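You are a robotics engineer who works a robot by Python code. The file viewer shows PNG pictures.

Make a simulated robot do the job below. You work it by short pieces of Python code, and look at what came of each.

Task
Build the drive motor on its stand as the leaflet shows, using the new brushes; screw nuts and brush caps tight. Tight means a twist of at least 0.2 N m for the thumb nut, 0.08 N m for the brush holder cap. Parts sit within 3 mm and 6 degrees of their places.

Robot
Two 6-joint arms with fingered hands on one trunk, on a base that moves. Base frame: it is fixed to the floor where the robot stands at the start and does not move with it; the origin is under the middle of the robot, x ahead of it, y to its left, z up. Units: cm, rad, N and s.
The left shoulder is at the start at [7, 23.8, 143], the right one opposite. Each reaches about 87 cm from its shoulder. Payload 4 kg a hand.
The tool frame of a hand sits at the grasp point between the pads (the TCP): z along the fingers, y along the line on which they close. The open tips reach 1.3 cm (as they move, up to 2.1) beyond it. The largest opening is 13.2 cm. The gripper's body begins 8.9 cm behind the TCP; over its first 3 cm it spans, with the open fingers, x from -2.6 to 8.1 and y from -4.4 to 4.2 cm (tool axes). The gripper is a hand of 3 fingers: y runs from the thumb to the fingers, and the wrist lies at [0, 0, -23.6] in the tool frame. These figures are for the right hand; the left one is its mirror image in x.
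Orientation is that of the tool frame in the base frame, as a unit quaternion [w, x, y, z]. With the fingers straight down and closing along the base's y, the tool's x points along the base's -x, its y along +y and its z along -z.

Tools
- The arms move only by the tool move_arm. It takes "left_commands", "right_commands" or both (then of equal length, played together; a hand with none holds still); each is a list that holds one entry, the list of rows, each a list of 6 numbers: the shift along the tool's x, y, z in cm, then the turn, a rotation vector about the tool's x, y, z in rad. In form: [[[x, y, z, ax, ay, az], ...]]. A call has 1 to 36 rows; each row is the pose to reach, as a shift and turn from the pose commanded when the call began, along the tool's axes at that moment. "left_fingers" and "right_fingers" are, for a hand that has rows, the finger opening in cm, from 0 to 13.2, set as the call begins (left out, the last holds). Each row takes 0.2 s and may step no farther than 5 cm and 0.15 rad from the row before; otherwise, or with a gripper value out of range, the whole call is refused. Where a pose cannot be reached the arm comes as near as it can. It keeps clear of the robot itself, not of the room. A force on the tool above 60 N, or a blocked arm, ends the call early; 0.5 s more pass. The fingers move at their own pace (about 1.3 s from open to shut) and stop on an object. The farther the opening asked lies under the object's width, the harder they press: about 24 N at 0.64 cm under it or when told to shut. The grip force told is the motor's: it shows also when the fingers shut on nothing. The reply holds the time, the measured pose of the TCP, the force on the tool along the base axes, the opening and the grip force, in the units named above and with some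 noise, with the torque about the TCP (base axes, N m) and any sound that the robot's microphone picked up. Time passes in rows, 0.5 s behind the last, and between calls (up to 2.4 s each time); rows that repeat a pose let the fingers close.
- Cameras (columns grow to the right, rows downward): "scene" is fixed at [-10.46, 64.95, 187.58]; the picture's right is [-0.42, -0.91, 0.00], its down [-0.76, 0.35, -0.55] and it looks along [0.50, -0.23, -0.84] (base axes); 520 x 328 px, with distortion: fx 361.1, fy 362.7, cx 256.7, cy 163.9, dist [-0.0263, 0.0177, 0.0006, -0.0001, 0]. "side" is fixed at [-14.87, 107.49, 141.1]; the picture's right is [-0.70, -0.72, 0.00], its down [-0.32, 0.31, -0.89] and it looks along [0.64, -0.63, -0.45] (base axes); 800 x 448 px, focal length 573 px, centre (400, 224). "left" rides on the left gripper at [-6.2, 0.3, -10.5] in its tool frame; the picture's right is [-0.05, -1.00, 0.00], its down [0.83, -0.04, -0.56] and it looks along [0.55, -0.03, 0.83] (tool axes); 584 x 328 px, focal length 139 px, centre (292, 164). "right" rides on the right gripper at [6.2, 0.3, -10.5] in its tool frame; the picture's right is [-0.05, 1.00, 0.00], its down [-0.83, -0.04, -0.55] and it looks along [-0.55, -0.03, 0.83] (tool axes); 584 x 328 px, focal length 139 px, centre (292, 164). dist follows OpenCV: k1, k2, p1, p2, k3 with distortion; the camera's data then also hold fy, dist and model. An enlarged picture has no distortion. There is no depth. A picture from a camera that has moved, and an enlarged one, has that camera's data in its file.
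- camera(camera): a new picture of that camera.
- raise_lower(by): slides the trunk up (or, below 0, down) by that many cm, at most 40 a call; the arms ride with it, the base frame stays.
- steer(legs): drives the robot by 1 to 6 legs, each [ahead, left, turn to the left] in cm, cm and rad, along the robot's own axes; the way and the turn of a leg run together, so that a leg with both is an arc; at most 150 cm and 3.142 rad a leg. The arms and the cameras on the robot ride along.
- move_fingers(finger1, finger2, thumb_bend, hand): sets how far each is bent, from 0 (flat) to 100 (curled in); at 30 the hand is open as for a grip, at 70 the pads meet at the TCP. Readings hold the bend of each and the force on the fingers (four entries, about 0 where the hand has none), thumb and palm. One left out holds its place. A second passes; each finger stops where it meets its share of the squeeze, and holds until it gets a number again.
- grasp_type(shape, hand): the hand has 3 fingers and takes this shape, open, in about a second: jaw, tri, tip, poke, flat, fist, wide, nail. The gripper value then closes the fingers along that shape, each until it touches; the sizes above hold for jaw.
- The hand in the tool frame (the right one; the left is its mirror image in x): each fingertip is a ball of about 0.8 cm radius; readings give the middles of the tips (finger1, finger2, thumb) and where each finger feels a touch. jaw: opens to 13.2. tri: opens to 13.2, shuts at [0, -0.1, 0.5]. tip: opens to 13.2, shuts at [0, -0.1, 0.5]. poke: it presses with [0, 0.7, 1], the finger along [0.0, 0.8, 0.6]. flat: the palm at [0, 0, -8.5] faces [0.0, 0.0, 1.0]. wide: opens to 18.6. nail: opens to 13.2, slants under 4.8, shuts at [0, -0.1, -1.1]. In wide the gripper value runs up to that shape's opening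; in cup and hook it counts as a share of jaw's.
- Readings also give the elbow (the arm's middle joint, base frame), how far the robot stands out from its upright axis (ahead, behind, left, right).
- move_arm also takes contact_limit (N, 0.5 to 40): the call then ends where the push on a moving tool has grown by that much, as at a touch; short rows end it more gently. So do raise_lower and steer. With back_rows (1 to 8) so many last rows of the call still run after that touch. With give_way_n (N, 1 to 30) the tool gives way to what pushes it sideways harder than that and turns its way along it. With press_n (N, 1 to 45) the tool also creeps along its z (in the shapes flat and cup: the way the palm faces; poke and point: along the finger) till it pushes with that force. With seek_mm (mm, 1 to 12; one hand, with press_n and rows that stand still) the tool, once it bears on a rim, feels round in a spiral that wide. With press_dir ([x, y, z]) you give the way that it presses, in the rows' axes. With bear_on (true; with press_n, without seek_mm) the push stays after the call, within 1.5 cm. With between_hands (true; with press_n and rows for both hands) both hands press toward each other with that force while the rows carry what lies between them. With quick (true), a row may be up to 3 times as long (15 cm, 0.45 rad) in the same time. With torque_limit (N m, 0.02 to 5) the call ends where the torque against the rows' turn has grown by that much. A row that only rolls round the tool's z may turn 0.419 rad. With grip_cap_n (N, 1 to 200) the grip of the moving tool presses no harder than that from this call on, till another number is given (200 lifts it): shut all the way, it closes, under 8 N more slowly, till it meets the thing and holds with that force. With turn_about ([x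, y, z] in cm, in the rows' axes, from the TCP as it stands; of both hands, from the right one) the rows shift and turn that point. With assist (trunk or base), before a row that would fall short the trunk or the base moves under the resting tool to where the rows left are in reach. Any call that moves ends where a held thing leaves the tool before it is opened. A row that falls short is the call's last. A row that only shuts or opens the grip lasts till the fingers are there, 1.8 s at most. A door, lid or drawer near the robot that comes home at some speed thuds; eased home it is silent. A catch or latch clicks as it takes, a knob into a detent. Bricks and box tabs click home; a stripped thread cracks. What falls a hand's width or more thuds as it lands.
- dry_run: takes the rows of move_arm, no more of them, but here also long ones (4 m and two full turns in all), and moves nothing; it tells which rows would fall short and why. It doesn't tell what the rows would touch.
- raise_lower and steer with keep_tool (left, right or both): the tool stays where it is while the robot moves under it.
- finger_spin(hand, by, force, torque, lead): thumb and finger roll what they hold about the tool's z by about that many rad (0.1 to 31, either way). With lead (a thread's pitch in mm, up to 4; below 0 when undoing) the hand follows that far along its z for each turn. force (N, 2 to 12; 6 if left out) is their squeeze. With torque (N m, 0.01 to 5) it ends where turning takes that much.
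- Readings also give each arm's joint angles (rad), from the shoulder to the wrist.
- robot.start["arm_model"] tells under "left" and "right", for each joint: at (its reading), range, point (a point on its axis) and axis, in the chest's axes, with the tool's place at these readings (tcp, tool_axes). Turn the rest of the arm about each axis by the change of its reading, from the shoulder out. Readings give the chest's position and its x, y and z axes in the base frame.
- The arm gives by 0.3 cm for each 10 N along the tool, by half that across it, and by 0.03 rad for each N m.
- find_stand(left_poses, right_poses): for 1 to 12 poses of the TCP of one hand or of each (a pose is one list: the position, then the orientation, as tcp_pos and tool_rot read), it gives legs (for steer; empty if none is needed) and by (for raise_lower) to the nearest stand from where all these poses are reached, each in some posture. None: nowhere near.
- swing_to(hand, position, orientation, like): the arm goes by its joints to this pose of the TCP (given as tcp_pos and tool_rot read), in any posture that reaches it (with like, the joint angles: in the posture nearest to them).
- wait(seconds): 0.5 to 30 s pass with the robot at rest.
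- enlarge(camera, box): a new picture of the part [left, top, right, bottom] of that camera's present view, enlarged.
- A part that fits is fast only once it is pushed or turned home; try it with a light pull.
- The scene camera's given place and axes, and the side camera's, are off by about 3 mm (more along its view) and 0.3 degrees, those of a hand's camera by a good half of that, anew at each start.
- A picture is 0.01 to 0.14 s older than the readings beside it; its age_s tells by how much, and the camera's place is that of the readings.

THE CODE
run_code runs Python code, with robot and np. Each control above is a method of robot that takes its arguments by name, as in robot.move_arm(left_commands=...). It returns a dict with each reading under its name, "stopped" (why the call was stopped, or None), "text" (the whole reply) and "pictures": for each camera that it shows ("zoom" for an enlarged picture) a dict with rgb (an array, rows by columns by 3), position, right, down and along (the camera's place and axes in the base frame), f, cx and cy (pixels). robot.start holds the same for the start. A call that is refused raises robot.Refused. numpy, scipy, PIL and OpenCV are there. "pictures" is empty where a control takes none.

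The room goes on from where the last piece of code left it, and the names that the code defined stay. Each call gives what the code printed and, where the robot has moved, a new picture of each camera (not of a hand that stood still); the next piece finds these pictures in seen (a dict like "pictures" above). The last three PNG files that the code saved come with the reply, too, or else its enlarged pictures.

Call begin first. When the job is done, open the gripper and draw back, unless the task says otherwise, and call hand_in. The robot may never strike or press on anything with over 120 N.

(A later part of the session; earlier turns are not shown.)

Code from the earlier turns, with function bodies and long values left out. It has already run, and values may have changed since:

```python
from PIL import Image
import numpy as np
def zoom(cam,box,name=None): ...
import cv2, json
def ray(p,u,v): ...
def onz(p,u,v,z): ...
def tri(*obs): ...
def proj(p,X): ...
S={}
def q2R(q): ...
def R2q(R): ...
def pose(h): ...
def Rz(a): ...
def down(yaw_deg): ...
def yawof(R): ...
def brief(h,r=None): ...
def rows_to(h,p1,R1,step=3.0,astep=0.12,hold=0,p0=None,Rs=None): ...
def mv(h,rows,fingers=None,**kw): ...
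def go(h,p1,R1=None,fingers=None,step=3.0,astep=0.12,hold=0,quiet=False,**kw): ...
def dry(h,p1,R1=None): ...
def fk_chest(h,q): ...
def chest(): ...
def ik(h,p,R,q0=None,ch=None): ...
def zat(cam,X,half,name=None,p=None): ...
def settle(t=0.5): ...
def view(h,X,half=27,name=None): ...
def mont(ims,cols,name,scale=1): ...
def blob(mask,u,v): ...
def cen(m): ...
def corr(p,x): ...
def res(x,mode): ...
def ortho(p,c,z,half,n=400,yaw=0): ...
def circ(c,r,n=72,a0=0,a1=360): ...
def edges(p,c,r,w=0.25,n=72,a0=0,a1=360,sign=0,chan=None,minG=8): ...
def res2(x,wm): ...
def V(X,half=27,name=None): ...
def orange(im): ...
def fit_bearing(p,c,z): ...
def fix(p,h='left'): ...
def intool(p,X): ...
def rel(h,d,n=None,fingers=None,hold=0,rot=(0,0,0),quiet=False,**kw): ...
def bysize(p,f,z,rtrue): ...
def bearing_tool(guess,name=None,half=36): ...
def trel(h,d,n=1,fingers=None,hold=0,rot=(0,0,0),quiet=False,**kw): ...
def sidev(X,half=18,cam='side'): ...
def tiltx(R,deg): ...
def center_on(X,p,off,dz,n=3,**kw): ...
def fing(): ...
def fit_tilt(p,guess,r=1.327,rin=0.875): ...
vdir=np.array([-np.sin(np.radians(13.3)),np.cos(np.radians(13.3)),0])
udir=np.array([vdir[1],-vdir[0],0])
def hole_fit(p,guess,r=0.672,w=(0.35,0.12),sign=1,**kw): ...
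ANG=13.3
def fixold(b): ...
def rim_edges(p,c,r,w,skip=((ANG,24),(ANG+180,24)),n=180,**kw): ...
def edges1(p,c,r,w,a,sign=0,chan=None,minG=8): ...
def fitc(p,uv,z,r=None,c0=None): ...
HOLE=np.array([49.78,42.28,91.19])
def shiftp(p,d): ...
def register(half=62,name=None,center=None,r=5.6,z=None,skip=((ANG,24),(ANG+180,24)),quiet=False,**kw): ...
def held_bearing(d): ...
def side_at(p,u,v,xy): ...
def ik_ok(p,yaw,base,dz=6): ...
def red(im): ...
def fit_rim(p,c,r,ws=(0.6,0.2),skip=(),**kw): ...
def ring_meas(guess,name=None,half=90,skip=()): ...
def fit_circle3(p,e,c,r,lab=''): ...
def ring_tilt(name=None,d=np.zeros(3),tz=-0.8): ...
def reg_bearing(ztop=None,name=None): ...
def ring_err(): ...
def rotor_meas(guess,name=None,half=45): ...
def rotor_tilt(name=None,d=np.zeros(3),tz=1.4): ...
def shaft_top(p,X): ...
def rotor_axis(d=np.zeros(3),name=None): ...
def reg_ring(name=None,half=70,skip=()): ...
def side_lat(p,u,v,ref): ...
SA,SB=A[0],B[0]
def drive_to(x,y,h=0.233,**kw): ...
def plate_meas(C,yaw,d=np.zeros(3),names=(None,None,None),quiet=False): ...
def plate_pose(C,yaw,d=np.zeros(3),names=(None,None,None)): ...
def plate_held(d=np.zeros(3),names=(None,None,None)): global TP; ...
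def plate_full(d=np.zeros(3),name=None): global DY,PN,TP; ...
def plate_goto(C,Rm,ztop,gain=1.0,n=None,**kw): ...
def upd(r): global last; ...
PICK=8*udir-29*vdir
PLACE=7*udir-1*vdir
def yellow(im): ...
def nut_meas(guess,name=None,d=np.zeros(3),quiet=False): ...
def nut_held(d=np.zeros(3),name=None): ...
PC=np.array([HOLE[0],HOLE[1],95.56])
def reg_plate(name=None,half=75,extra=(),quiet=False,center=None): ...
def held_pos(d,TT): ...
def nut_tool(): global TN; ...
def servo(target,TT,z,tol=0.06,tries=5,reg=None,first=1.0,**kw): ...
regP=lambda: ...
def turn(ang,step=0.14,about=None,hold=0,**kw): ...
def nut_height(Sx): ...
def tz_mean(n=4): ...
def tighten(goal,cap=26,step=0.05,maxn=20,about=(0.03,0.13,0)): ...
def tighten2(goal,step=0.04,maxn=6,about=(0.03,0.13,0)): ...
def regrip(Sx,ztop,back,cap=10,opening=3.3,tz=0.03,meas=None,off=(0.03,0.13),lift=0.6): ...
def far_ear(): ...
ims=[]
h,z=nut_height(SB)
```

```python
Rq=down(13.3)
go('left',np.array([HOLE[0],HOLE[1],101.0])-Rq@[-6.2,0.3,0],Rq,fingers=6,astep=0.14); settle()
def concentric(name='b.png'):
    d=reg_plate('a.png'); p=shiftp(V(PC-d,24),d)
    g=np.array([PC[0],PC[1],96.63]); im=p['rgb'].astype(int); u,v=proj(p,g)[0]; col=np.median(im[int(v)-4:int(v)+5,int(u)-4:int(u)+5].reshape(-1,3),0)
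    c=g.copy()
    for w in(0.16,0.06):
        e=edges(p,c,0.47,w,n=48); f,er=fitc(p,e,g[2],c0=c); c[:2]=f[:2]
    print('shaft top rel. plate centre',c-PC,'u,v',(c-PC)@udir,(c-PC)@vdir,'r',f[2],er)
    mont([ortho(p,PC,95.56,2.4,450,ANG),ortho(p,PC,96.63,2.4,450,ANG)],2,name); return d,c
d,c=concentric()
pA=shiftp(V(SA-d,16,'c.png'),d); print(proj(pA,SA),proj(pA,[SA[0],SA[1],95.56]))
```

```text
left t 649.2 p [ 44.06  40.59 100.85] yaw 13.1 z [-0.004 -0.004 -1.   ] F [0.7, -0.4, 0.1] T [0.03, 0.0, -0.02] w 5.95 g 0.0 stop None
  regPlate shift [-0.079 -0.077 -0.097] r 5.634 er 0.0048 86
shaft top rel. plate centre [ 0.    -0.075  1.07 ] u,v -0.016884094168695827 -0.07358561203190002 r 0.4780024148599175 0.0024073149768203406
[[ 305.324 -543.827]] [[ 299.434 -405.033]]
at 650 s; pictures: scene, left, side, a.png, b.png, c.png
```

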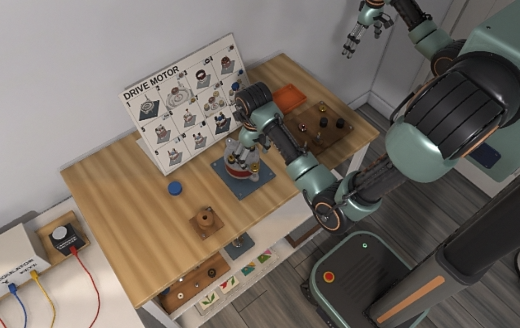

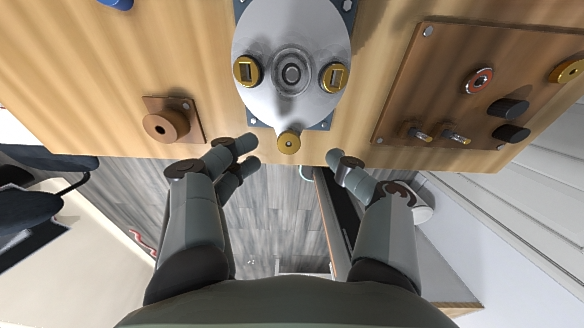

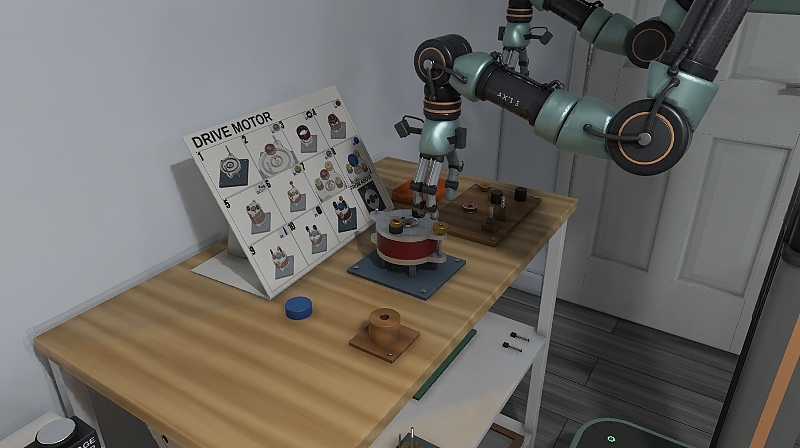

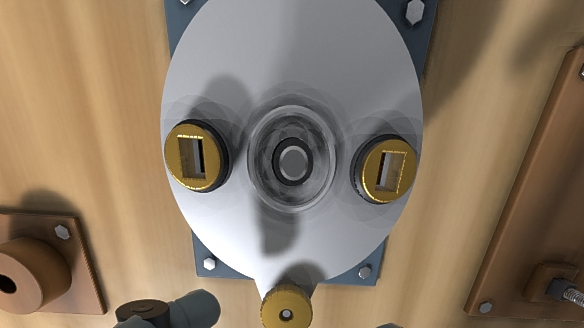

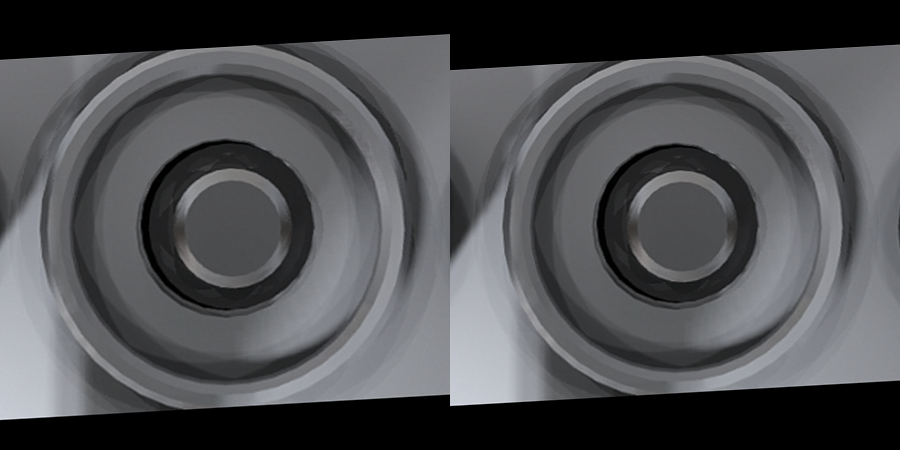

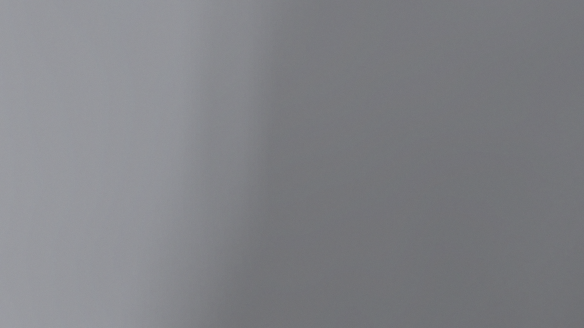

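```python
tg=57*udir+24*vdir; tg[2]=101
go('left',tg,down(-100),fingers=3.3,astep=0.14)
drive_to(PICK[0],PICK[1])
N2=np.array([60.887,5.361,88.76])
Rn=tiltx(down(-140),-0.7)
go('left',N2+[0,0,4]-Rn@[0,0.13,0],Rn,fingers=3.3,step=1.5); settle()
t,X,p=nut_meas(N2,'a.png'); assert np.linalg.norm(X-N2)<0.5
center_on(X,p,[0,0.13],-(t[2]-1.8)); settle(); t,X,p=nut_meas(N2)
center_on(X,p,[0,0.13],-2.3,n=16,contact_limit=2.5); settle(); fing(); print(S.get('left_touch'))
t,X,p=nut_meas(N2,'a.png'); zat('side',N2,22,'b.png');
```

```text
left t 653.0 p [ 49.92  36.52 101.08] yaw -100.1 z [-0.002 -0.004 -1.   ] F [0.3, -0.6, -0.2] T [-0.01, -0.04, 0.03] w 3.31 g 0.1 stop None
base [14.23, -26.22, 0.241] None
left t 657.5 p [60.74  5.48 92.85] yaw -140.2 z [ 0.005 -0.009 -1.   ] F [0.6, 1.1, 0.5] T [-0.01, 0.02, 0.02] w 3.31 g 0.1 stop None
nut rim [60.901  5.329  1.434] 0.015 103 hole [60.914  5.356  0.361] 0.008 tool [0.007 0.145 4.085]
left t 659.0 p [60.78  5.52 90.46] yaw -140.1 z [ 0.004 -0.011 -1.   ] F [1.2, 0.0, 0.3] T [-0.04, -0.01, -0.03] w 3.31 g 0.0 stop None
nut rim [60.877  5.415  1.418] 0.011 102 hole [60.873  5.459  0.366] 0.011 tool [0.013 0.036 1.83 ]
left t 662.8 p [60.88  5.35 88.58] yaw -140.1 z [ 0.005 -0.009 -1.   ] F [0.8, 0.7, 0.8] T [0.02, 0.02, -0.01] w 3.32 g 0.1 stop stopped in row 14 (left hand): the force on the tool changed by as much as was asked; the commanded pose now lies on the row's line, as far along as the tool got
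   tips [[-1.22, 2.54, 0.51], [1.23, 2.34, 0.5], [-0.04, -2.54, 0.43]] ff [0.1, 0.1, 0.1, 0.0, 0.7, 0.1] w 3.32 g 0.0
[None, None, [0.13, -2.78, 1.45]]
nut rim [60.744  5.323  1.405] 0.011 103 hole [60.743  5.36   0.364] 0.014 tool [-0.123 -0.036 -0.136]
at 663 s; pictures: scene, right, left, side, a.png, b.png
```

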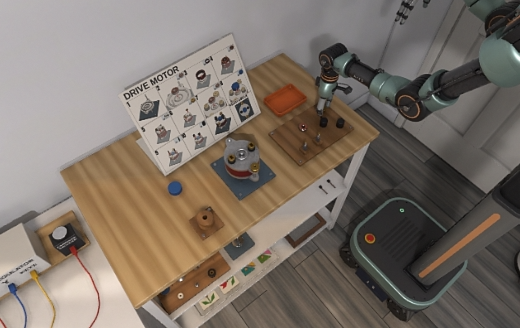

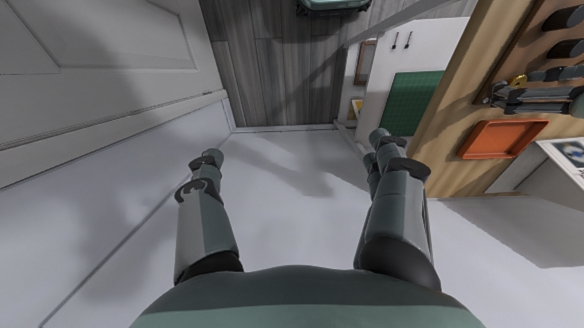

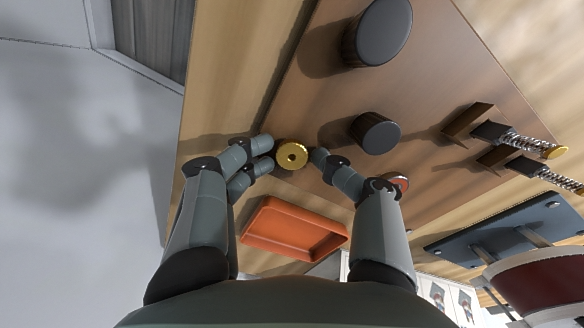

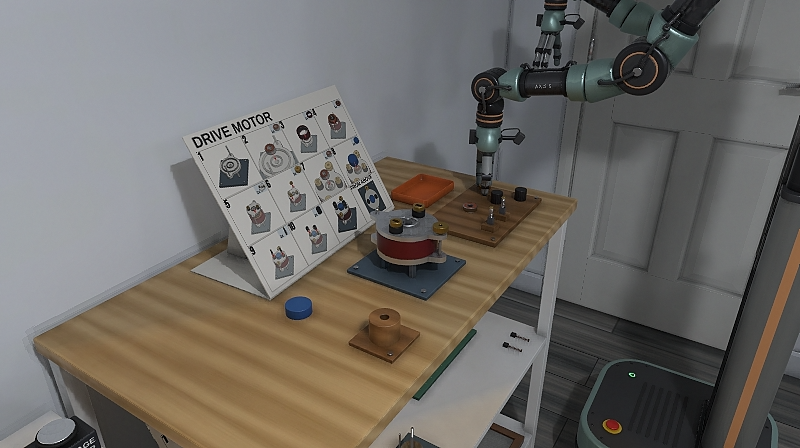

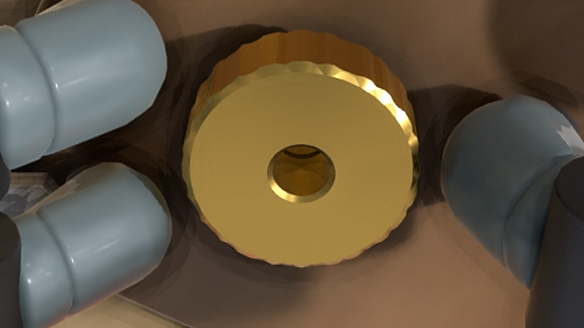

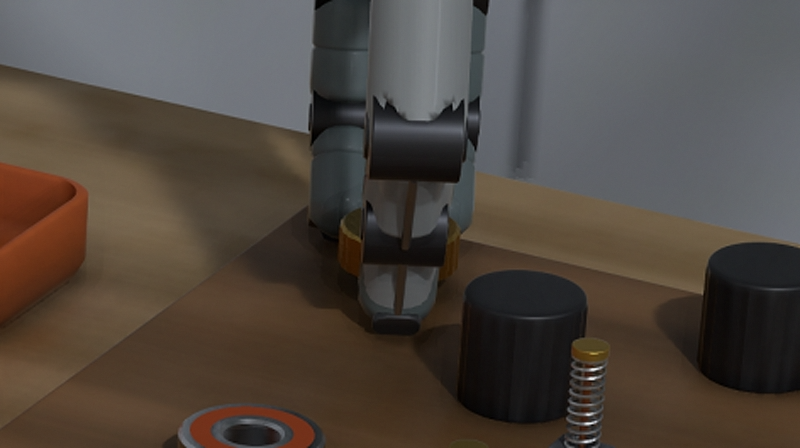

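```python
r=trel('left',[-0.08,-0.12,-0.1],1,fingers=2.7,hold=3); fing()
r=trel('left',[0,0,0],1,fingers=0,hold=6,grip_cap_n=10); fing(); print(r.get('left_touch'))
t,X,p=nut_meas(N2); TN=t.copy()
r=rel('left',[0,0,4],n=6); fing(); assert not r['stopped']
P,R=pose('left'); tg=58.5*udir-5*vdir; tg[2]=100.6
r=go('left',tg,Rz(np.radians(90))@R,step=1.0,astep=0.12); fing(); assert not r['stopped']
r=drive_to(PLACE[0],PLACE[1]); brief('left'); fing()
P,R=pose('left'); Rk=Rz(np.radians(63-yawof(R)))@R
r=go('left',[SA[0],SA[1],101.3],Rk,step=1.0,astep=0.12); settle(); fing(); print(S['left_joint angles'])
d=reg_plate('a.png'); ps=shiftp(V(SA+[0,0,1.5],30,'b.png'),d); print(proj(ps,SA))
nut_tool()
```

```text
left t 664.5 p [60.77  5.56 88.69] yaw -140.1 z [ 0.005 -0.009 -1.   ] F [-0.1, -0.5, 0.3] T [0.01, 0.01, -0.02] w 2.8 g 0.1 stop None
   tips [[-1.27, 2.26, 0.5], [1.24, 2.24, 0.56], [0.04, -2.25, 0.42]] ff [0.0, 0.1, 0.0, 0.0, 0.1, 0.0] w 2.8 g 0.1
left t 666.3 p [60.76  5.56 88.67] yaw -140.1 z [ 0.005 -0.009 -1.   ] F [0.0, -0.7, 0.0] T [-0.03, -0.01, -0.02] w 1.92 g 8.6 stop None
   tips [[-1.16, 1.69, 0.42], [1.31, 1.73, 0.53], [0.01, -1.89, 0.38]] ff [3.0, 4.9, 0.1, 0.0, 7.5, 0.1] w 1.92 g 8.6
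[[-0.78, 1.16, 0.52], [0.74, 1.21, 0.53], [-0.09, -1.19, 0.39]]
nut rim [60.85   5.404  1.403] 0.01 101 hole [60.897  5.454  0.398] 0.005 tool [ 0.037  0.081 -0.026]
left t 667.9 p [60.73  5.63 92.69] yaw -140.1 z [ 0.005 -0.009 -1.   ] F [-0.2, -0.6, -0.2] T [0.01, -0.05, 0.0] w 1.81 g 10.3 stop None
   tips [[-1.16, 1.69, 0.42], [1.19, 1.7, 0.6], [0.01, -1.89, 0.38]] ff [4.0, 5.5, 0.1, 0.0, 8.9, 0.1] w 1.81 g 10.3
left t 671.0 p [ 58.01   8.57 100.66] yaw -49.8 z [ 0.008  0.003 -1.   ] F [0.5, 0.6, -0.9] T [-0.03, 0.0, 0.01] w 1.81 g 10.0 stop None
   tips [[-1.16, 1.69, 0.42], [1.19, 1.7, 0.6], [0.01, -1.89, 0.38]] ff [4.1, 5.6, 0.0, 0.0, 8.9, 0.1] w 1.81 g 10.0
base [7.16, 0.98, 0.226] None
left t 673.5 p [ 51.12  35.79 100.51] yaw -50.4 z [ 0.012  0.001 -1.   ] F [0.7, 0.8, -1.0] T [-0.04, 0.0, -0.01] w 1.81 g 10.2 stop None
   tips [[-1.16, 1.69, 0.42], [1.19, 1.7, 0.6], [0.01, -1.89, 0.38]] ff [4.1, 5.6, 0.0, 0.0, 8.9, 0.1] w 1.81 g 10.2
left t 677.2 p [ 56.29  43.72 101.26] yaw 63.3 z [-0.011  0.017 -1.   ] F [-0.6, -0.7, -1.0] T [0.01, 0.01, -0.01] w 1.9 g 10.3 stop None
   tips [[-1.19, 1.65, 0.41], [1.21, 1.6, 0.5], [0.01, -1.89, 0.38]] ff [4.4, 6.0, 0.0, 0.1, 9.5, 0.0] w 1.9 g 10.4
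[0.529, 0.127, 0.0, 1.201, 0.093, -1.731, 2.389]
  regPlate shift [ 0.073 -0.044 -0.06 ] r 5.621 er 0.0113 24
[[288.237 142.255]]
  TN [-0.018  0.06  -0.026]
at 678 s; pictures: scene, right, left, side, a.png, b.png
```

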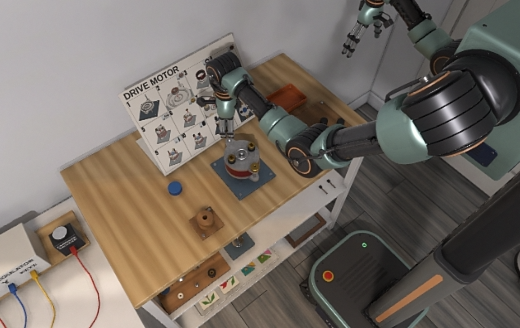

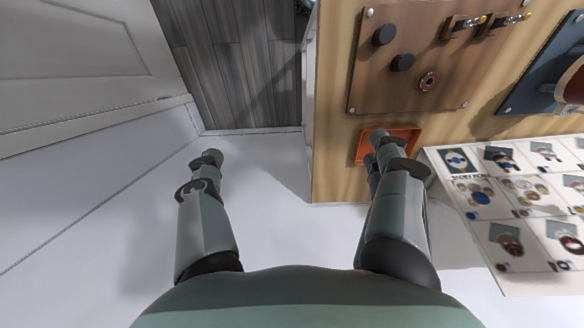

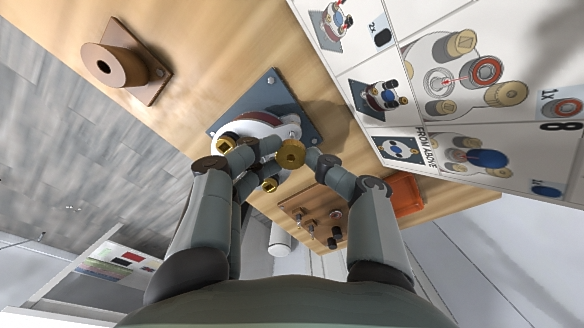

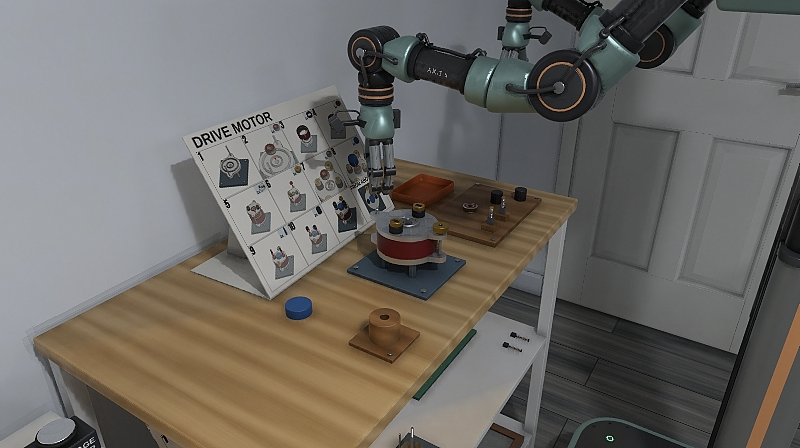

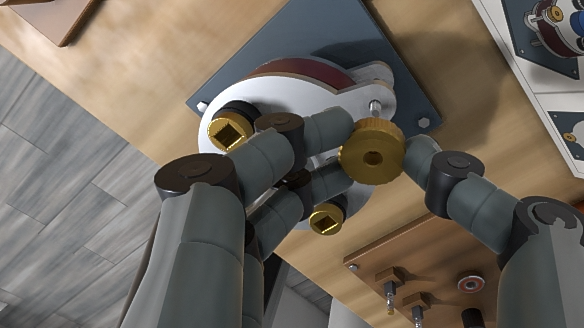

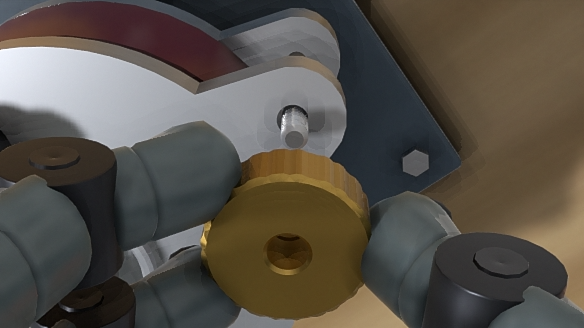

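```python
SAr=onz(ps,294,139,96.82); print(SAr-SA)
def bolt_px(p,g):
    im=p['rgb'].astype(int); u,v=proj(p,g)[0]; col=np.median(im[int(v)-3:int(v)+4,int(u)-3:int(u)+4].reshape(-1,3),0)
    m=blob(cv2.morphologyEx((np.abs(im-col).max(2)<12).astype(np.uint8),cv2.MORPH_OPEN,np.ones((3,3),np.uint8))>0,u,v); return cen(m),m.sum()
g=onz(ps,415,163,87.3); pb=shiftp(V(g-d,16),d); c,a=bolt_px(pb,g); BT=onz(pb,*c,87.3); print(BT,a)
def reg_bolt():
    p=V(BT,16); c,a=bolt_px(p,BT); dd=BT-onz(p,*c,87.3); print('   bolt reg',dd,a); return dd
e=servo(SAr,TN,98.6,reg=reg_bolt)
r=rel('left',[0.5*e[0],0.5*e[1],-1.7],n=16,contact_limit=3); settle(); print(S['left_mean force'])
d=reg_bolt(); X,p=held_pos(d,TN); print(X,X-SAr)
zat('side',SA+[0,0,0.5],18,'b.png'); V(X,27,'a.png');
```

```text
[ 0.14   0.018 -0.002]
[58.228 37.896 87.3  ] 1660
   bolt reg [ 0.07  -0.008  0.   ] 1649
  servo err [ 0.083  0.09  -2.702]
   bolt reg [0.274 0.059 0.   ] 2334
  servo err [-0.368 -0.009 -0.01 ]
   bolt reg [-0.157  0.014  0.   ] 939
  servo err [ 0.414  0.02  -0.105]
   bolt reg [ 0.4   -0.036  0.   ] 2132
  servo err [-0.323 -0.003  0.02 ]
   bolt reg [ 0.059 -0.164  0.   ] 220
  servo err [ 0.144  0.232 -0.013]
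left t 685.8 p [56.27 43.91 98.06] yaw 63.0 z [-0.009  0.018 -1.   ] F [-0.4, 0.1, 1.3] T [-0.02, 0.01, 0.04] w 1.93 g 9.9 stop stopped in row 8 (left hand): the force on the tool changed by as much as was asked; the commanded pose now lies on the row's line, as far along as the tool got
[0.29, 0.03, 0.76]
   bolt reg [ 0.553 -0.252  0.   ] 3034
[56.747 43.631 98.126] [ 0.374 -0.198  1.306]
at 686 s; pictures: scene, left, side, b.png, a.png
```

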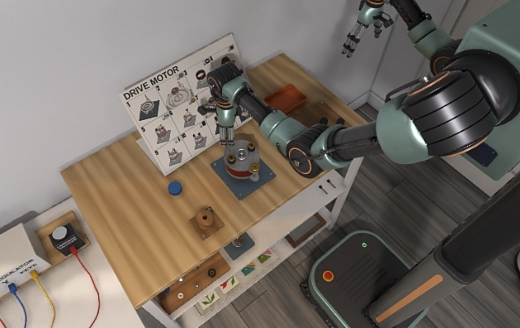

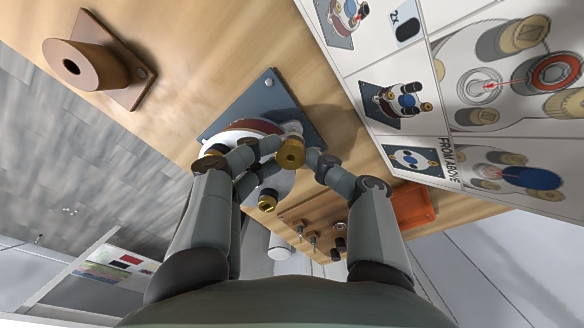

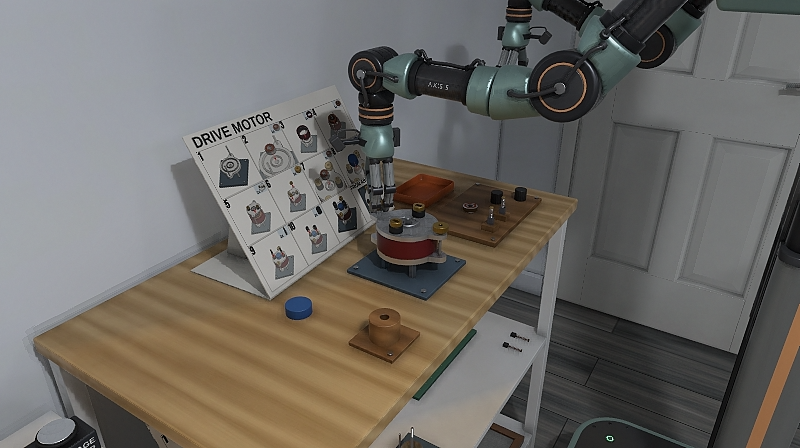

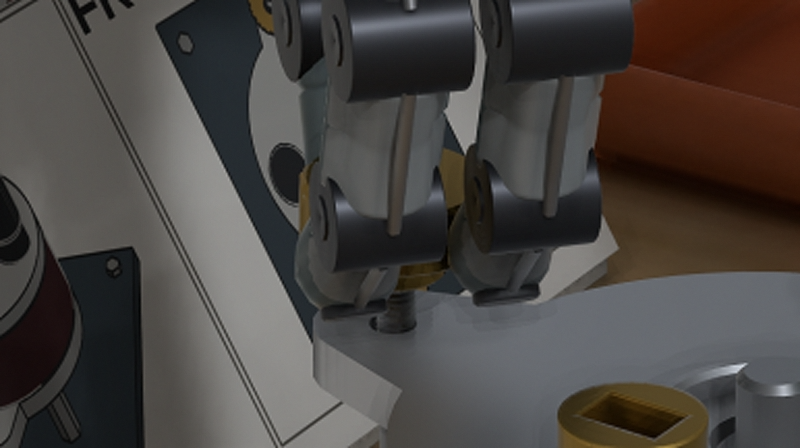

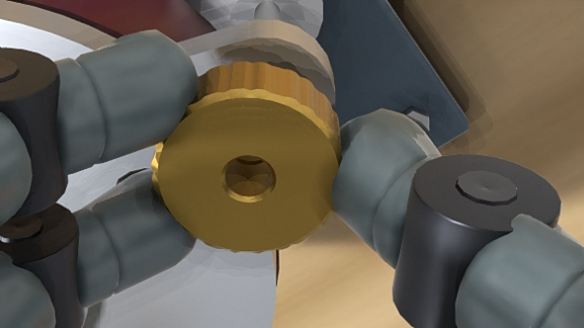

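```python
P,R=pose('left'); b=R.T@np.array([0.07,-0.03,0])
rows=[[float(b[0]+0.1*np.cos(a)),float(b[1]+0.1*np.sin(a)),0,0,0,0] for a in np.linspace(0,4*np.pi,17)]+[[float(b[0]),float(b[1]),0,0,0,0]]*4
r=mv('left',rows,press_n=3); brief('left'); fing(); print(S['left_mean force'])
X,p=held_pos(np.zeros(3),TN); print(X)
zat('side',SA+[0,0,0.5],18,'b.png'); V(X,27,'a.png');
```

```text
left t 690.6 p [56.29 43.77 97.16] yaw 63.0 z [-0.009  0.018 -1.   ] F [1.7, -1.7, 2.0] T [-0.02, 0.01, -0.02] w 1.92 g 10.0 stop None
   tips [[-1.21, 1.57, 0.45], [1.23, 1.55, 0.59], [0.0, -1.9, 0.37]] ff [4.2, 5.4, 0.0, 0.0, 10.5, 0.1] w 1.92 g 10.0
[1.91, -1.86, 2.66]
[56.288 43.783 97.255]
at 691 s; pictures: scene, left, side, b.png, a.png
```

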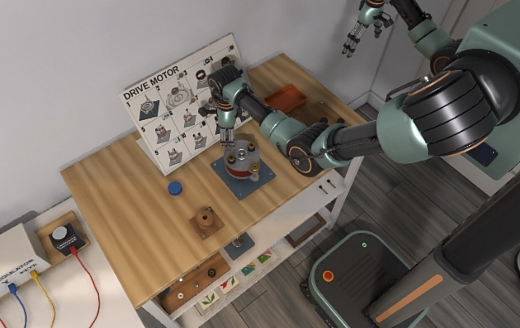

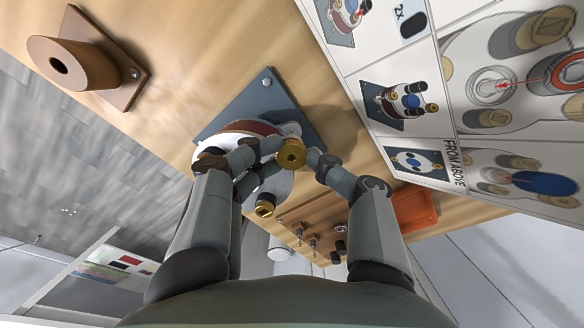

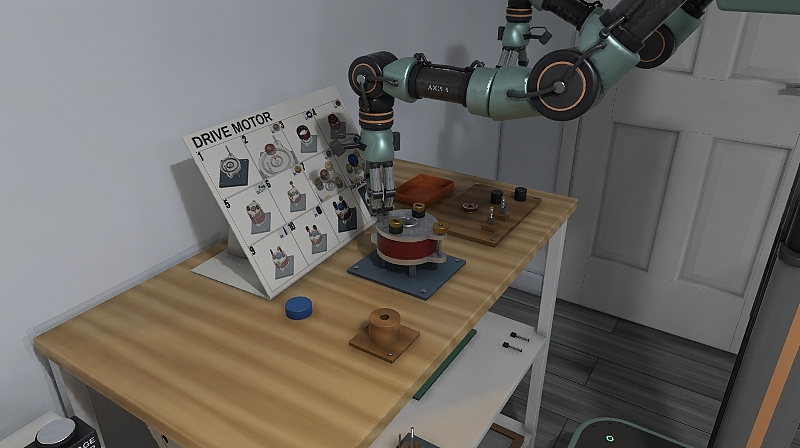

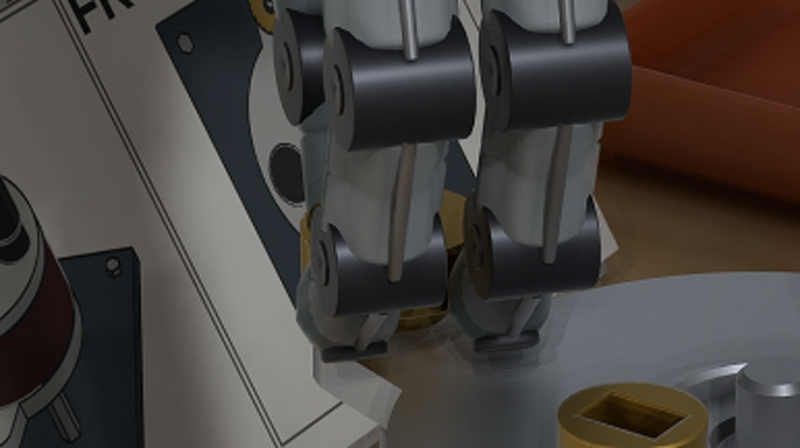

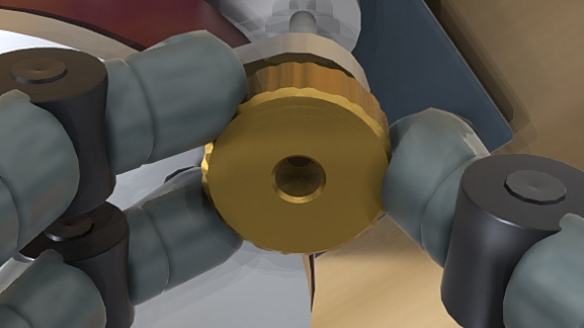

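```python
def turn(ang,step=0.14,about=None,hold=0,lead=0.0,**kw):
    n=int(np.ceil(abs(ang)/step)); rows=[[0,0,float(lead*ang/(2*np.pi)*(i+1)/n),0,0,float(ang*(i+1)/n)] for i in range(n)]; rows+=[rows[-1]]*hold
    q0=S['left_joint angles'][6]; z0=S['left_tcp_pos'][2]
    if about is not None: kw['turn_about']=[float(a) for a in about]
    r=mv('left',rows,**kw); brief('left'); print('   turned %.2f dz %.2f'%(q0-S['left_joint angles'][6],S['left_tcp_pos'][2]-z0),'j7',S['left_joint angles'][6]); return r
r=turn(5.1,step=0.145,about=[0,0.1,0],press_n=3,torque_limit=0.12); fing()
h,z=nut_height(SA); ims=[z['rgb']]
for k in range(2):
    regrip(SA,h-0.05,5.1,cap=12,tz=0.08)
    r=turn(5.1,step=0.145,about=[0.02,0.12,0],lead=0.1,torque_limit=0.10); fing()
    h,z=nut_height(SA); ims.append(z['rgb'])
    if r['stopped']: break
mont(ims,2,'b.png',0.7); zat('side',HOLE+[0,0,4.5],34,'c.png');
```

```text
left t 698.2 p [56.42 43.85 97.14] yaw 130.7 z [-0.004  0.011 -1.   ] F [3.3, 0.5, 3.1] T [-0.03, 0.0, 0.01] w 1.98 g 10.5 stop None
   turned 5.10 dz -0.02 j7 -2.723
   tips [[-1.2, 1.74, 0.41], [1.18, 1.57, 0.43], [0.02, -1.84, 0.41]] ff [3.3, 6.2, 0.0, 0.0, 10.1, 0.0] w 1.98 g 10.5
  nut top z 97.361 lat -0.031 px (np.float64(392.5), np.float64(206.0)) 58
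left t 708.9 p [56.34 43.79 97.65] yaw 63.3 z [-0.005  0.009 -1.   ] F [0.4, -0.5, -0.3] T [0.03, 0.01, 0.02] w 3.22 g 0.1 stop None
   turned -5.11 dz -0.02 j7 2.384
   centring [-0.012 -0.246  0.303]
   centring [-0.067  0.054 -0.135]
   centring [ 0.077 -0.01   0.06 ]
   tips [[-1.2, 1.67, 0.51], [1.31, 1.72, 0.56], [-0.01, -1.82, 0.34]] ff [5.8, 6.5, 0.1, 0.0, 10.1, 0.0] w 1.72 g 12.6
left t 722.3 p [56.39 44.09 97.33] yaw 130.6 z [-0.01   0.011 -1.   ] F [-1.3, 1.1, -0.4] T [-0.05, 0.03, 0.05] w 1.8 g 11.9 stop None
   turned 5.11 dz 0.00 j7 -2.724
   tips [[-1.2, 1.67, 0.51], [1.31, 1.72, 0.56], [-0.01, -1.82, 0.34]] ff [7.3, 8.2, 0.1, 0.0, 11.8, 0.1] w 1.8 g 11.9
  nut top z 97.323 lat -0.031 px (np.float64(392.5), np.float64(209.0)) 58
left t 732.2 p [56.51 43.71 97.99] yaw 63.1 z [-0.01   0.013 -1.   ] F [-0.3, 0.1, 0.5] T [0.01, 0.0, -0.02] w 3.12 g 0.0 stop None
   turned -5.10 dz 0.09 j7 2.384
   centring [-0.058  0.014  0.642]
   centring [-0.018 -0.026 -0.135]
   centring [0.057 0.054 0.068]
   tips [[-1.22, 1.72, 0.55], [1.23, 1.91, 0.56], [-0.04, -1.62, 0.43]] ff [3.8, 4.9, 0.0, 0.1, 8.9, 0.1] w 1.8 g 8.3
left t 745.4 p [56.49 43.99 97.32] yaw 130.6 z [-0.008  0.01  -1.   ] F [-2.8, 2.4, 0.0] T [-0.03, 0.0, 0.01] w 1.9 g 11.9 stop None
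   turned 5.11 dz 0.00 j7 -2.726
   tips [[-1.22, 1.72, 0.55], [1.23, 1.79, 0.49], [-0.04, -1.62, 0.43]] ff [7.5, 7.8, 0.0, 0.1, 11.2, 0.0] w 1.9 g 11.9
  nut top z 97.254 lat -0.033 px (np.float64(392.5), np.float64(214.5)) 58
at 745 s; pictures: scene, left, side, b.png, c.png
```

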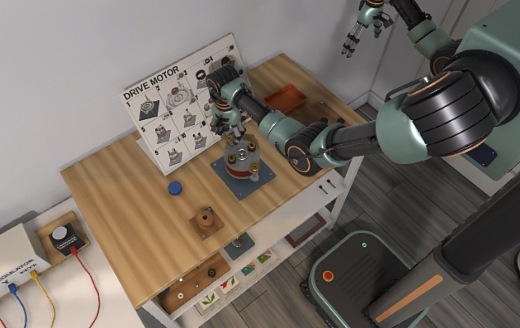

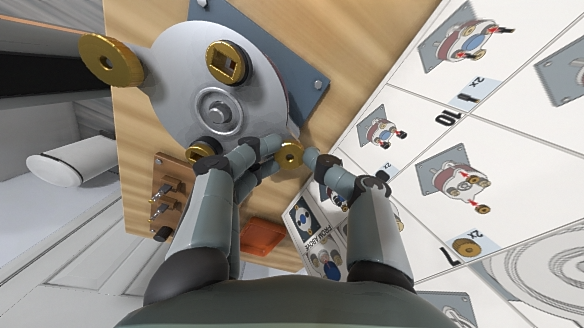

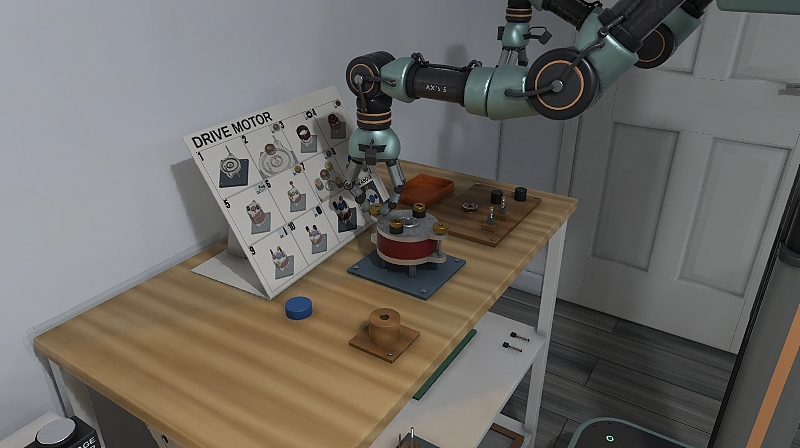

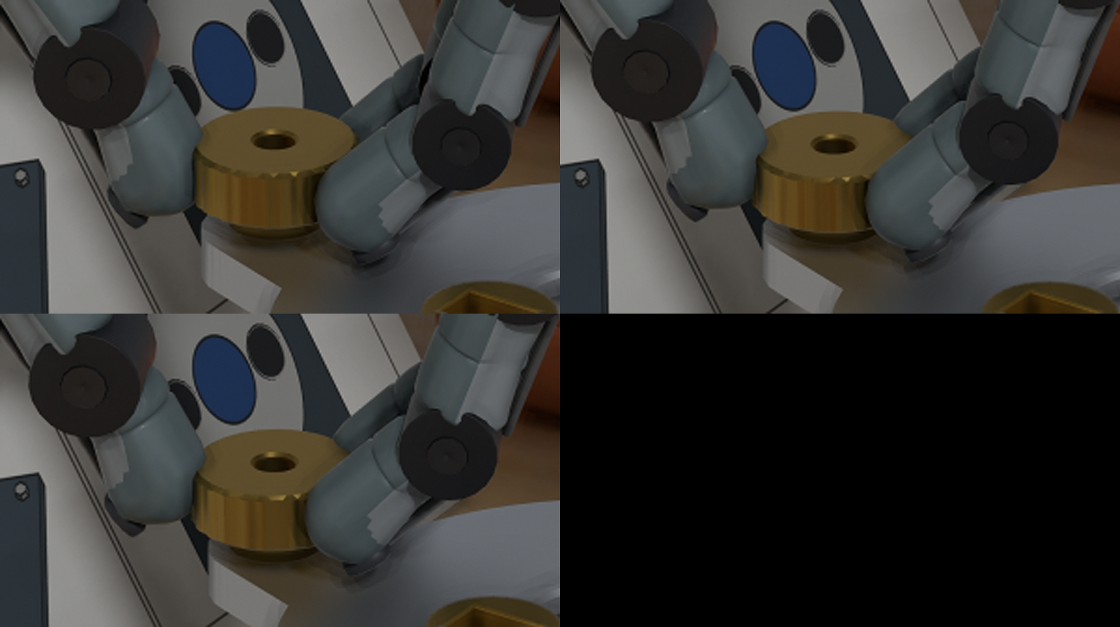

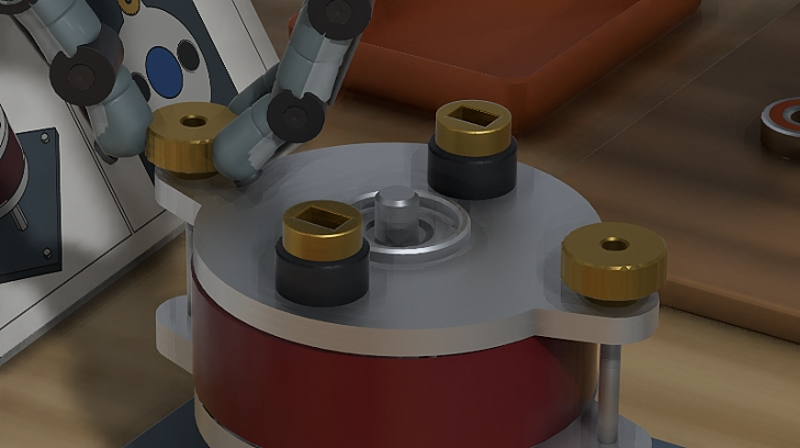

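```python
ims=[]
for k in range(4):
    regrip(SA,h-0.05,min(5.1,2.39-S['left_joint angles'][6]),cap=12,tz=0.12)
    r=turn(5.1,step=0.145,about=[0.02,0.12,0],lead=0.08,torque_limit=0.09); fing(); print(r.get('left_touch'))
    try: h,z=nut_height(SA); ims.append(z['rgb'])
    except Exception as ex: print(ex)
    if r['stopped'] or h<97.03: break
mont(ims,2,'b.png',0.7); zat('side',HOLE+[0,0,4.5],34,'c.png');
```

```text
left t 755.5 p [56.61 43.76 97.93] yaw 63.2 z [-0.01   0.013 -1.   ] F [0.1, 0.7, 0.3] T [-0.01, -0.02, 0.02] w 3.32 g 0.1 stop None
   turned -5.11 dz 0.03 j7 2.386
   centring [-0.039  0.095  0.616]
   centring [ 0.077 -0.053 -0.034]
   tips [[-1.16, 1.61, 0.45], [1.22, 1.76, 0.43], [0.0, -1.85, 0.41]] ff [3.4, 4.4, 0.0, 0.0, 7.8, 0.0] w 1.9 g 8.0
left t 767.1 p [56.38 43.91 97.27] yaw 130.8 z [-0.015  0.011 -1.   ] F [-3.3, 0.3, -0.1] T [-0.06, 0.03, 0.04] w 1.89 g 12.1 stop None
   turned 5.10 dz -0.05 j7 -2.724
   tips [[-1.16, 1.65, 0.5], [1.22, 1.76, 0.43], [0.0, -1.85, 0.41]] ff [5.8, 7.3, 0.0, 0.0, 9.9, 0.0] w 1.89 g 12.1
[[-0.74, 1.22, 0.47], [0.84, 1.33, 0.53], [0.04, -1.1, 0.38]]
  nut top z 97.172 lat -0.034 px (np.float64(392.5), np.float64(221.0)) 58
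left t 777.1 p [56.51 43.87 97.93] yaw 63.1 z [-0.007  0.015 -1.   ] F [0.7, 0.1, 0.1] T [0.0, 0.0, 0.01] w 3.27 g 0.0 stop None
   turned -5.11 dz 0.19 j7 2.384
   centring [ 0.136 -0.084  0.707]
   centring [-0.041  0.067 -0.062]
   tips [[-1.17, 1.82, 0.54], [1.14, 1.84, 0.45], [0.01, -1.81, 0.37]] ff [3.7, 4.6, 0.1, 0.0, 6.6, 0.1] w 1.99 g 8.5
left t 789.2 p [56.45 43.9  97.  ] yaw 130.6 z [-0.009  0.015 -1.   ] F [-2.7, 1.8, -1.0] T [-0.01, 0.01, 0.04] w 2.05 g 12.2 stop None
   turned 5.11 dz -0.05 j7 -2.724
   tips [[-1.17, 1.67, 0.39], [1.23, 1.61, 0.52], [0.01, -1.81, 0.37]] ff [5.7, 6.7, 0.0, 0.0, 10.2, 0.0] w 2.05 g 12.2
[[-0.84, 1.24, 0.39], [0.81, 1.27, 0.53], [0.12, -1.15, 0.32]]
  nut top z 97.090 lat -0.036 px (np.float64(392.5), np.float64(227.5)) 58
left t 798.8 p [56.67 43.55 97.48] yaw 62.9 z [-0.01   0.013 -1.   ] F [-0.1, 0.4, -0.1] T [0.0, -0.02, -0.04] w 3.28 g 0.0 stop None
   turned -5.10 dz -0.07 j7 2.381
   centring [-0.109  0.095  0.418]
   centring [0.11  0.    0.156]
   centring [-0.048 -0.126  0.007]
   centring [-0.079  0.053 -0.103]
   tips [[-1.32, 1.82, 0.47], [1.18, 1.78, 0.45], [0.01, -1.73, 0.39]] ff [3.1, 4.2, 0.1, 0.0, 6.8, 0.1] w 2.02 g 8.5
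left t 809.1 p [56.37 43.65 97.03] yaw -19.5 z [-0.01   0.014 -1.   ] F [-1.7, -0.7, 0.0] T [-0.03, 0.04, 0.01] w 2.03 g 12.0 stop stopped in row 11 (left hand): the torque grew by the amount asked; the commanded pose is now the measured one
   turned 1.43 dz 0.09 j7 0.944
   tips [[-1.24, 1.67, 0.41], [1.24, 1.7, 0.46], [0.01, -1.73, 0.39]] ff [4.1, 7.2, 0.0, 0.0, 10.6, 0.0] w 2.03 g 12.0
[[-0.83, 1.25, 0.42], [0.9, 1.19, 0.45], [-0.07, -1.09, 0.31]]
  nut top z 97.078 lat -0.042 px (np.float64(392.0), np.float64(228.5)) 59
at 809 s; pictures: scene, left, side, b.png, c.png
```

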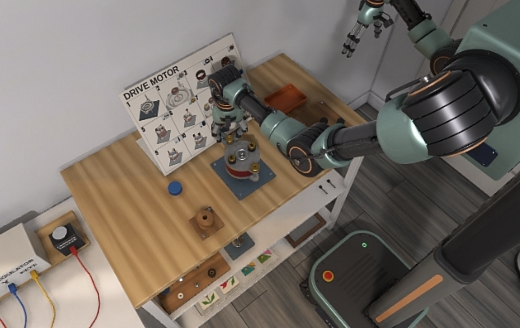

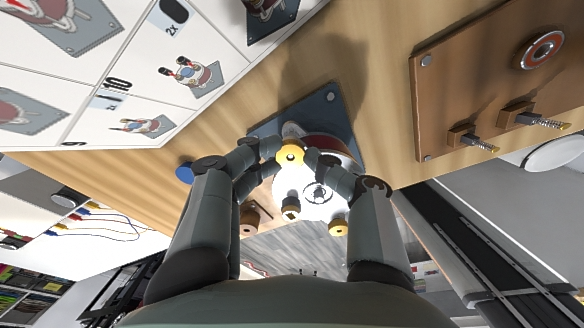

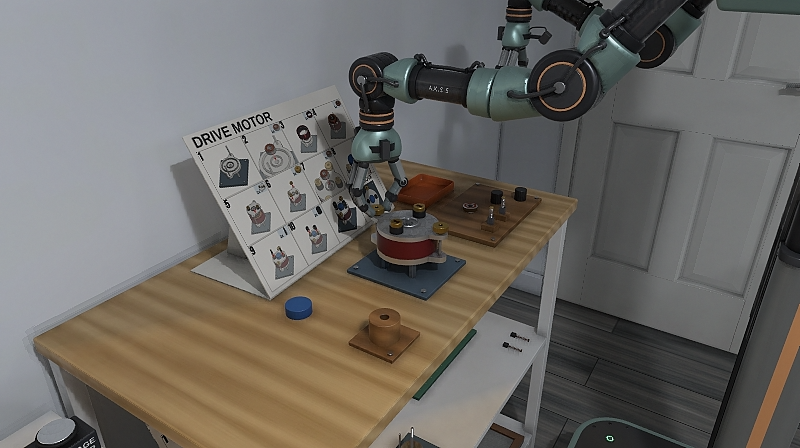

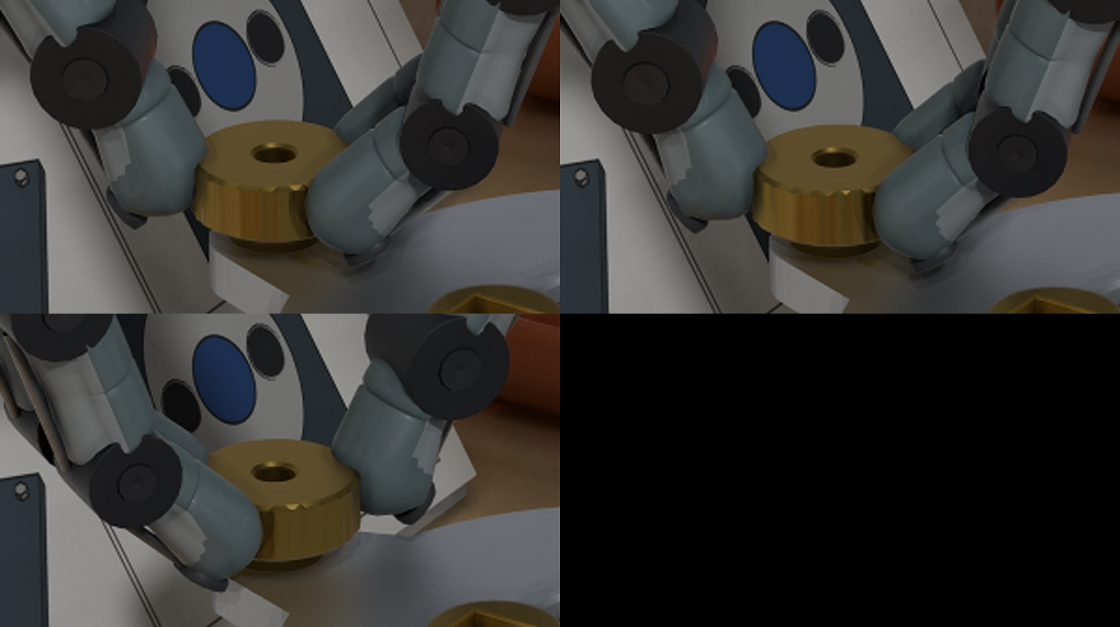

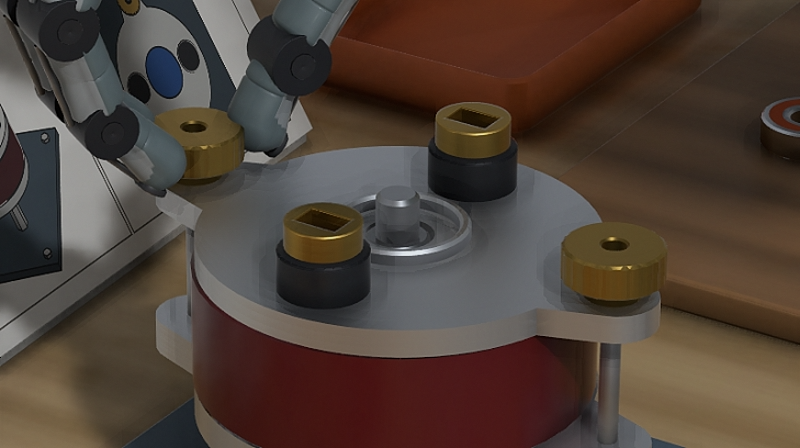

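```python
trel('left',[0,0,0],1,fingers=0,hold=6,grip_cap_n=26); settle(1.5); fing(); print('zero',tz_mean())
t=tighten2(0.27,step=0.06,maxn=16,about=(0.02,0.12,0))
zat('side',HOLE+[0,0,4.5],34,'c.png');
```

```text
left t 810.6 p [56.34 43.63 97.01] yaw -19.5 z [-0.007  0.015 -1.   ] F [0.1, -0.5, 0.2] T [-0.02, -0.02, 0.02] w 2.03 g 24.3 stop None
   tips [[-1.22, 1.56, 0.45], [1.24, 1.7, 0.46], [0.02, -1.76, 0.34]] ff [10.0, 12.4, 0.0, 0.0, 21.0, 0.0] w 2.03 g 24.3
zero 0.005
0 j7 0.89 Tz 0.080 F [-0.43, -0.4, 0.01] [10.1, 12.6, 0.0, 0.0, 20.5, 0.0] None
1 j7 0.831 Tz 0.093 F [-1.3, -0.58, -0.05] [9.6, 13.1, 0.0, 0.0, 21.8, 0.0] None
2 j7 0.77 Tz 0.123 F [-1.23, -2.31, -0.29] [9.8, 12.5, 0.1, 0.0, 21.9, 0.1] None
3 j7 0.709 Tz 0.133 F [-1.58, -2.62, -0.13] [9.9, 12.7, 0.0, 0.0, 22.2, 0.0] None
4 j7 0.651 Tz 0.127 F [-3.06, -2.03, -0.26] [9.4, 13.2, 0.0, 0.0, 22.7, 0.1] None
5 j7 0.593 Tz 0.127 F [-2.4, 0.09, -0.21] [9.9, 13.5, 0.0, 0.0, 21.4, 0.1] None
6 j7 0.531 Tz 0.123 F [-4.46, -1.06, 0.36] [9.5, 13.2, 0.0, 0.0, 23.2, 0.0] None
7 j7 0.468 Tz 0.143 F [-4.1, -0.5, 0.01] [9.6, 13.2, 0.0, 0.0, 22.8, 0.0] None
8 j7 0.405 Tz 0.180 F [-3.13, 0.45, -0.11] [9.9, 13.6, 0.0, 0.1, 22.1, 0.0] None
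9 j7 0.349 Tz 0.153 F [-4.56, -0.74, 0.13] [9.6, 13.3, 0.1, 0.0, 23.6, 0.1] None
10 j7 0.29 Tz 0.163 F [-3.6, 0.3, -0.06] [9.9, 13.5, 0.0, 0.1, 22.6, 0.1] None
11 j7 0.232 Tz 0.177 F [-3.08, 0.42, -0.07] [10.0, 13.7, 0.1, 0.1, 22.5, 0.0] None
12 j7 0.168 Tz 0.183 F [-3.86, -0.89, 0.03] [9.6, 13.4, 0.1, 0.0, 23.8, 0.0] None
13 j7 0.11 Tz 0.167 F [-2.95, 0.21, 0.33] [10.0, 14.0, 0.0, 0.1, 22.8, 0.0] None
14 j7 0.049 Tz 0.187 F [-2.99, 0.34, 0.14] [10.0, 14.1, 0.0, 0.1, 22.9, 0.0] None
15 j7 -0.012 Tz 0.197 F [-3.53, 0.17, 0.0] [10.0, 14.1, 0.0, 0.0, 23.4, 0.0] None
held torque 0.2 [[-0.94, 1.29, 0.43], [0.89, 1.19, 0.46], [0.05, -1.11, 0.35]]
at 844 s; pictures: scene, left, side, c.png
```

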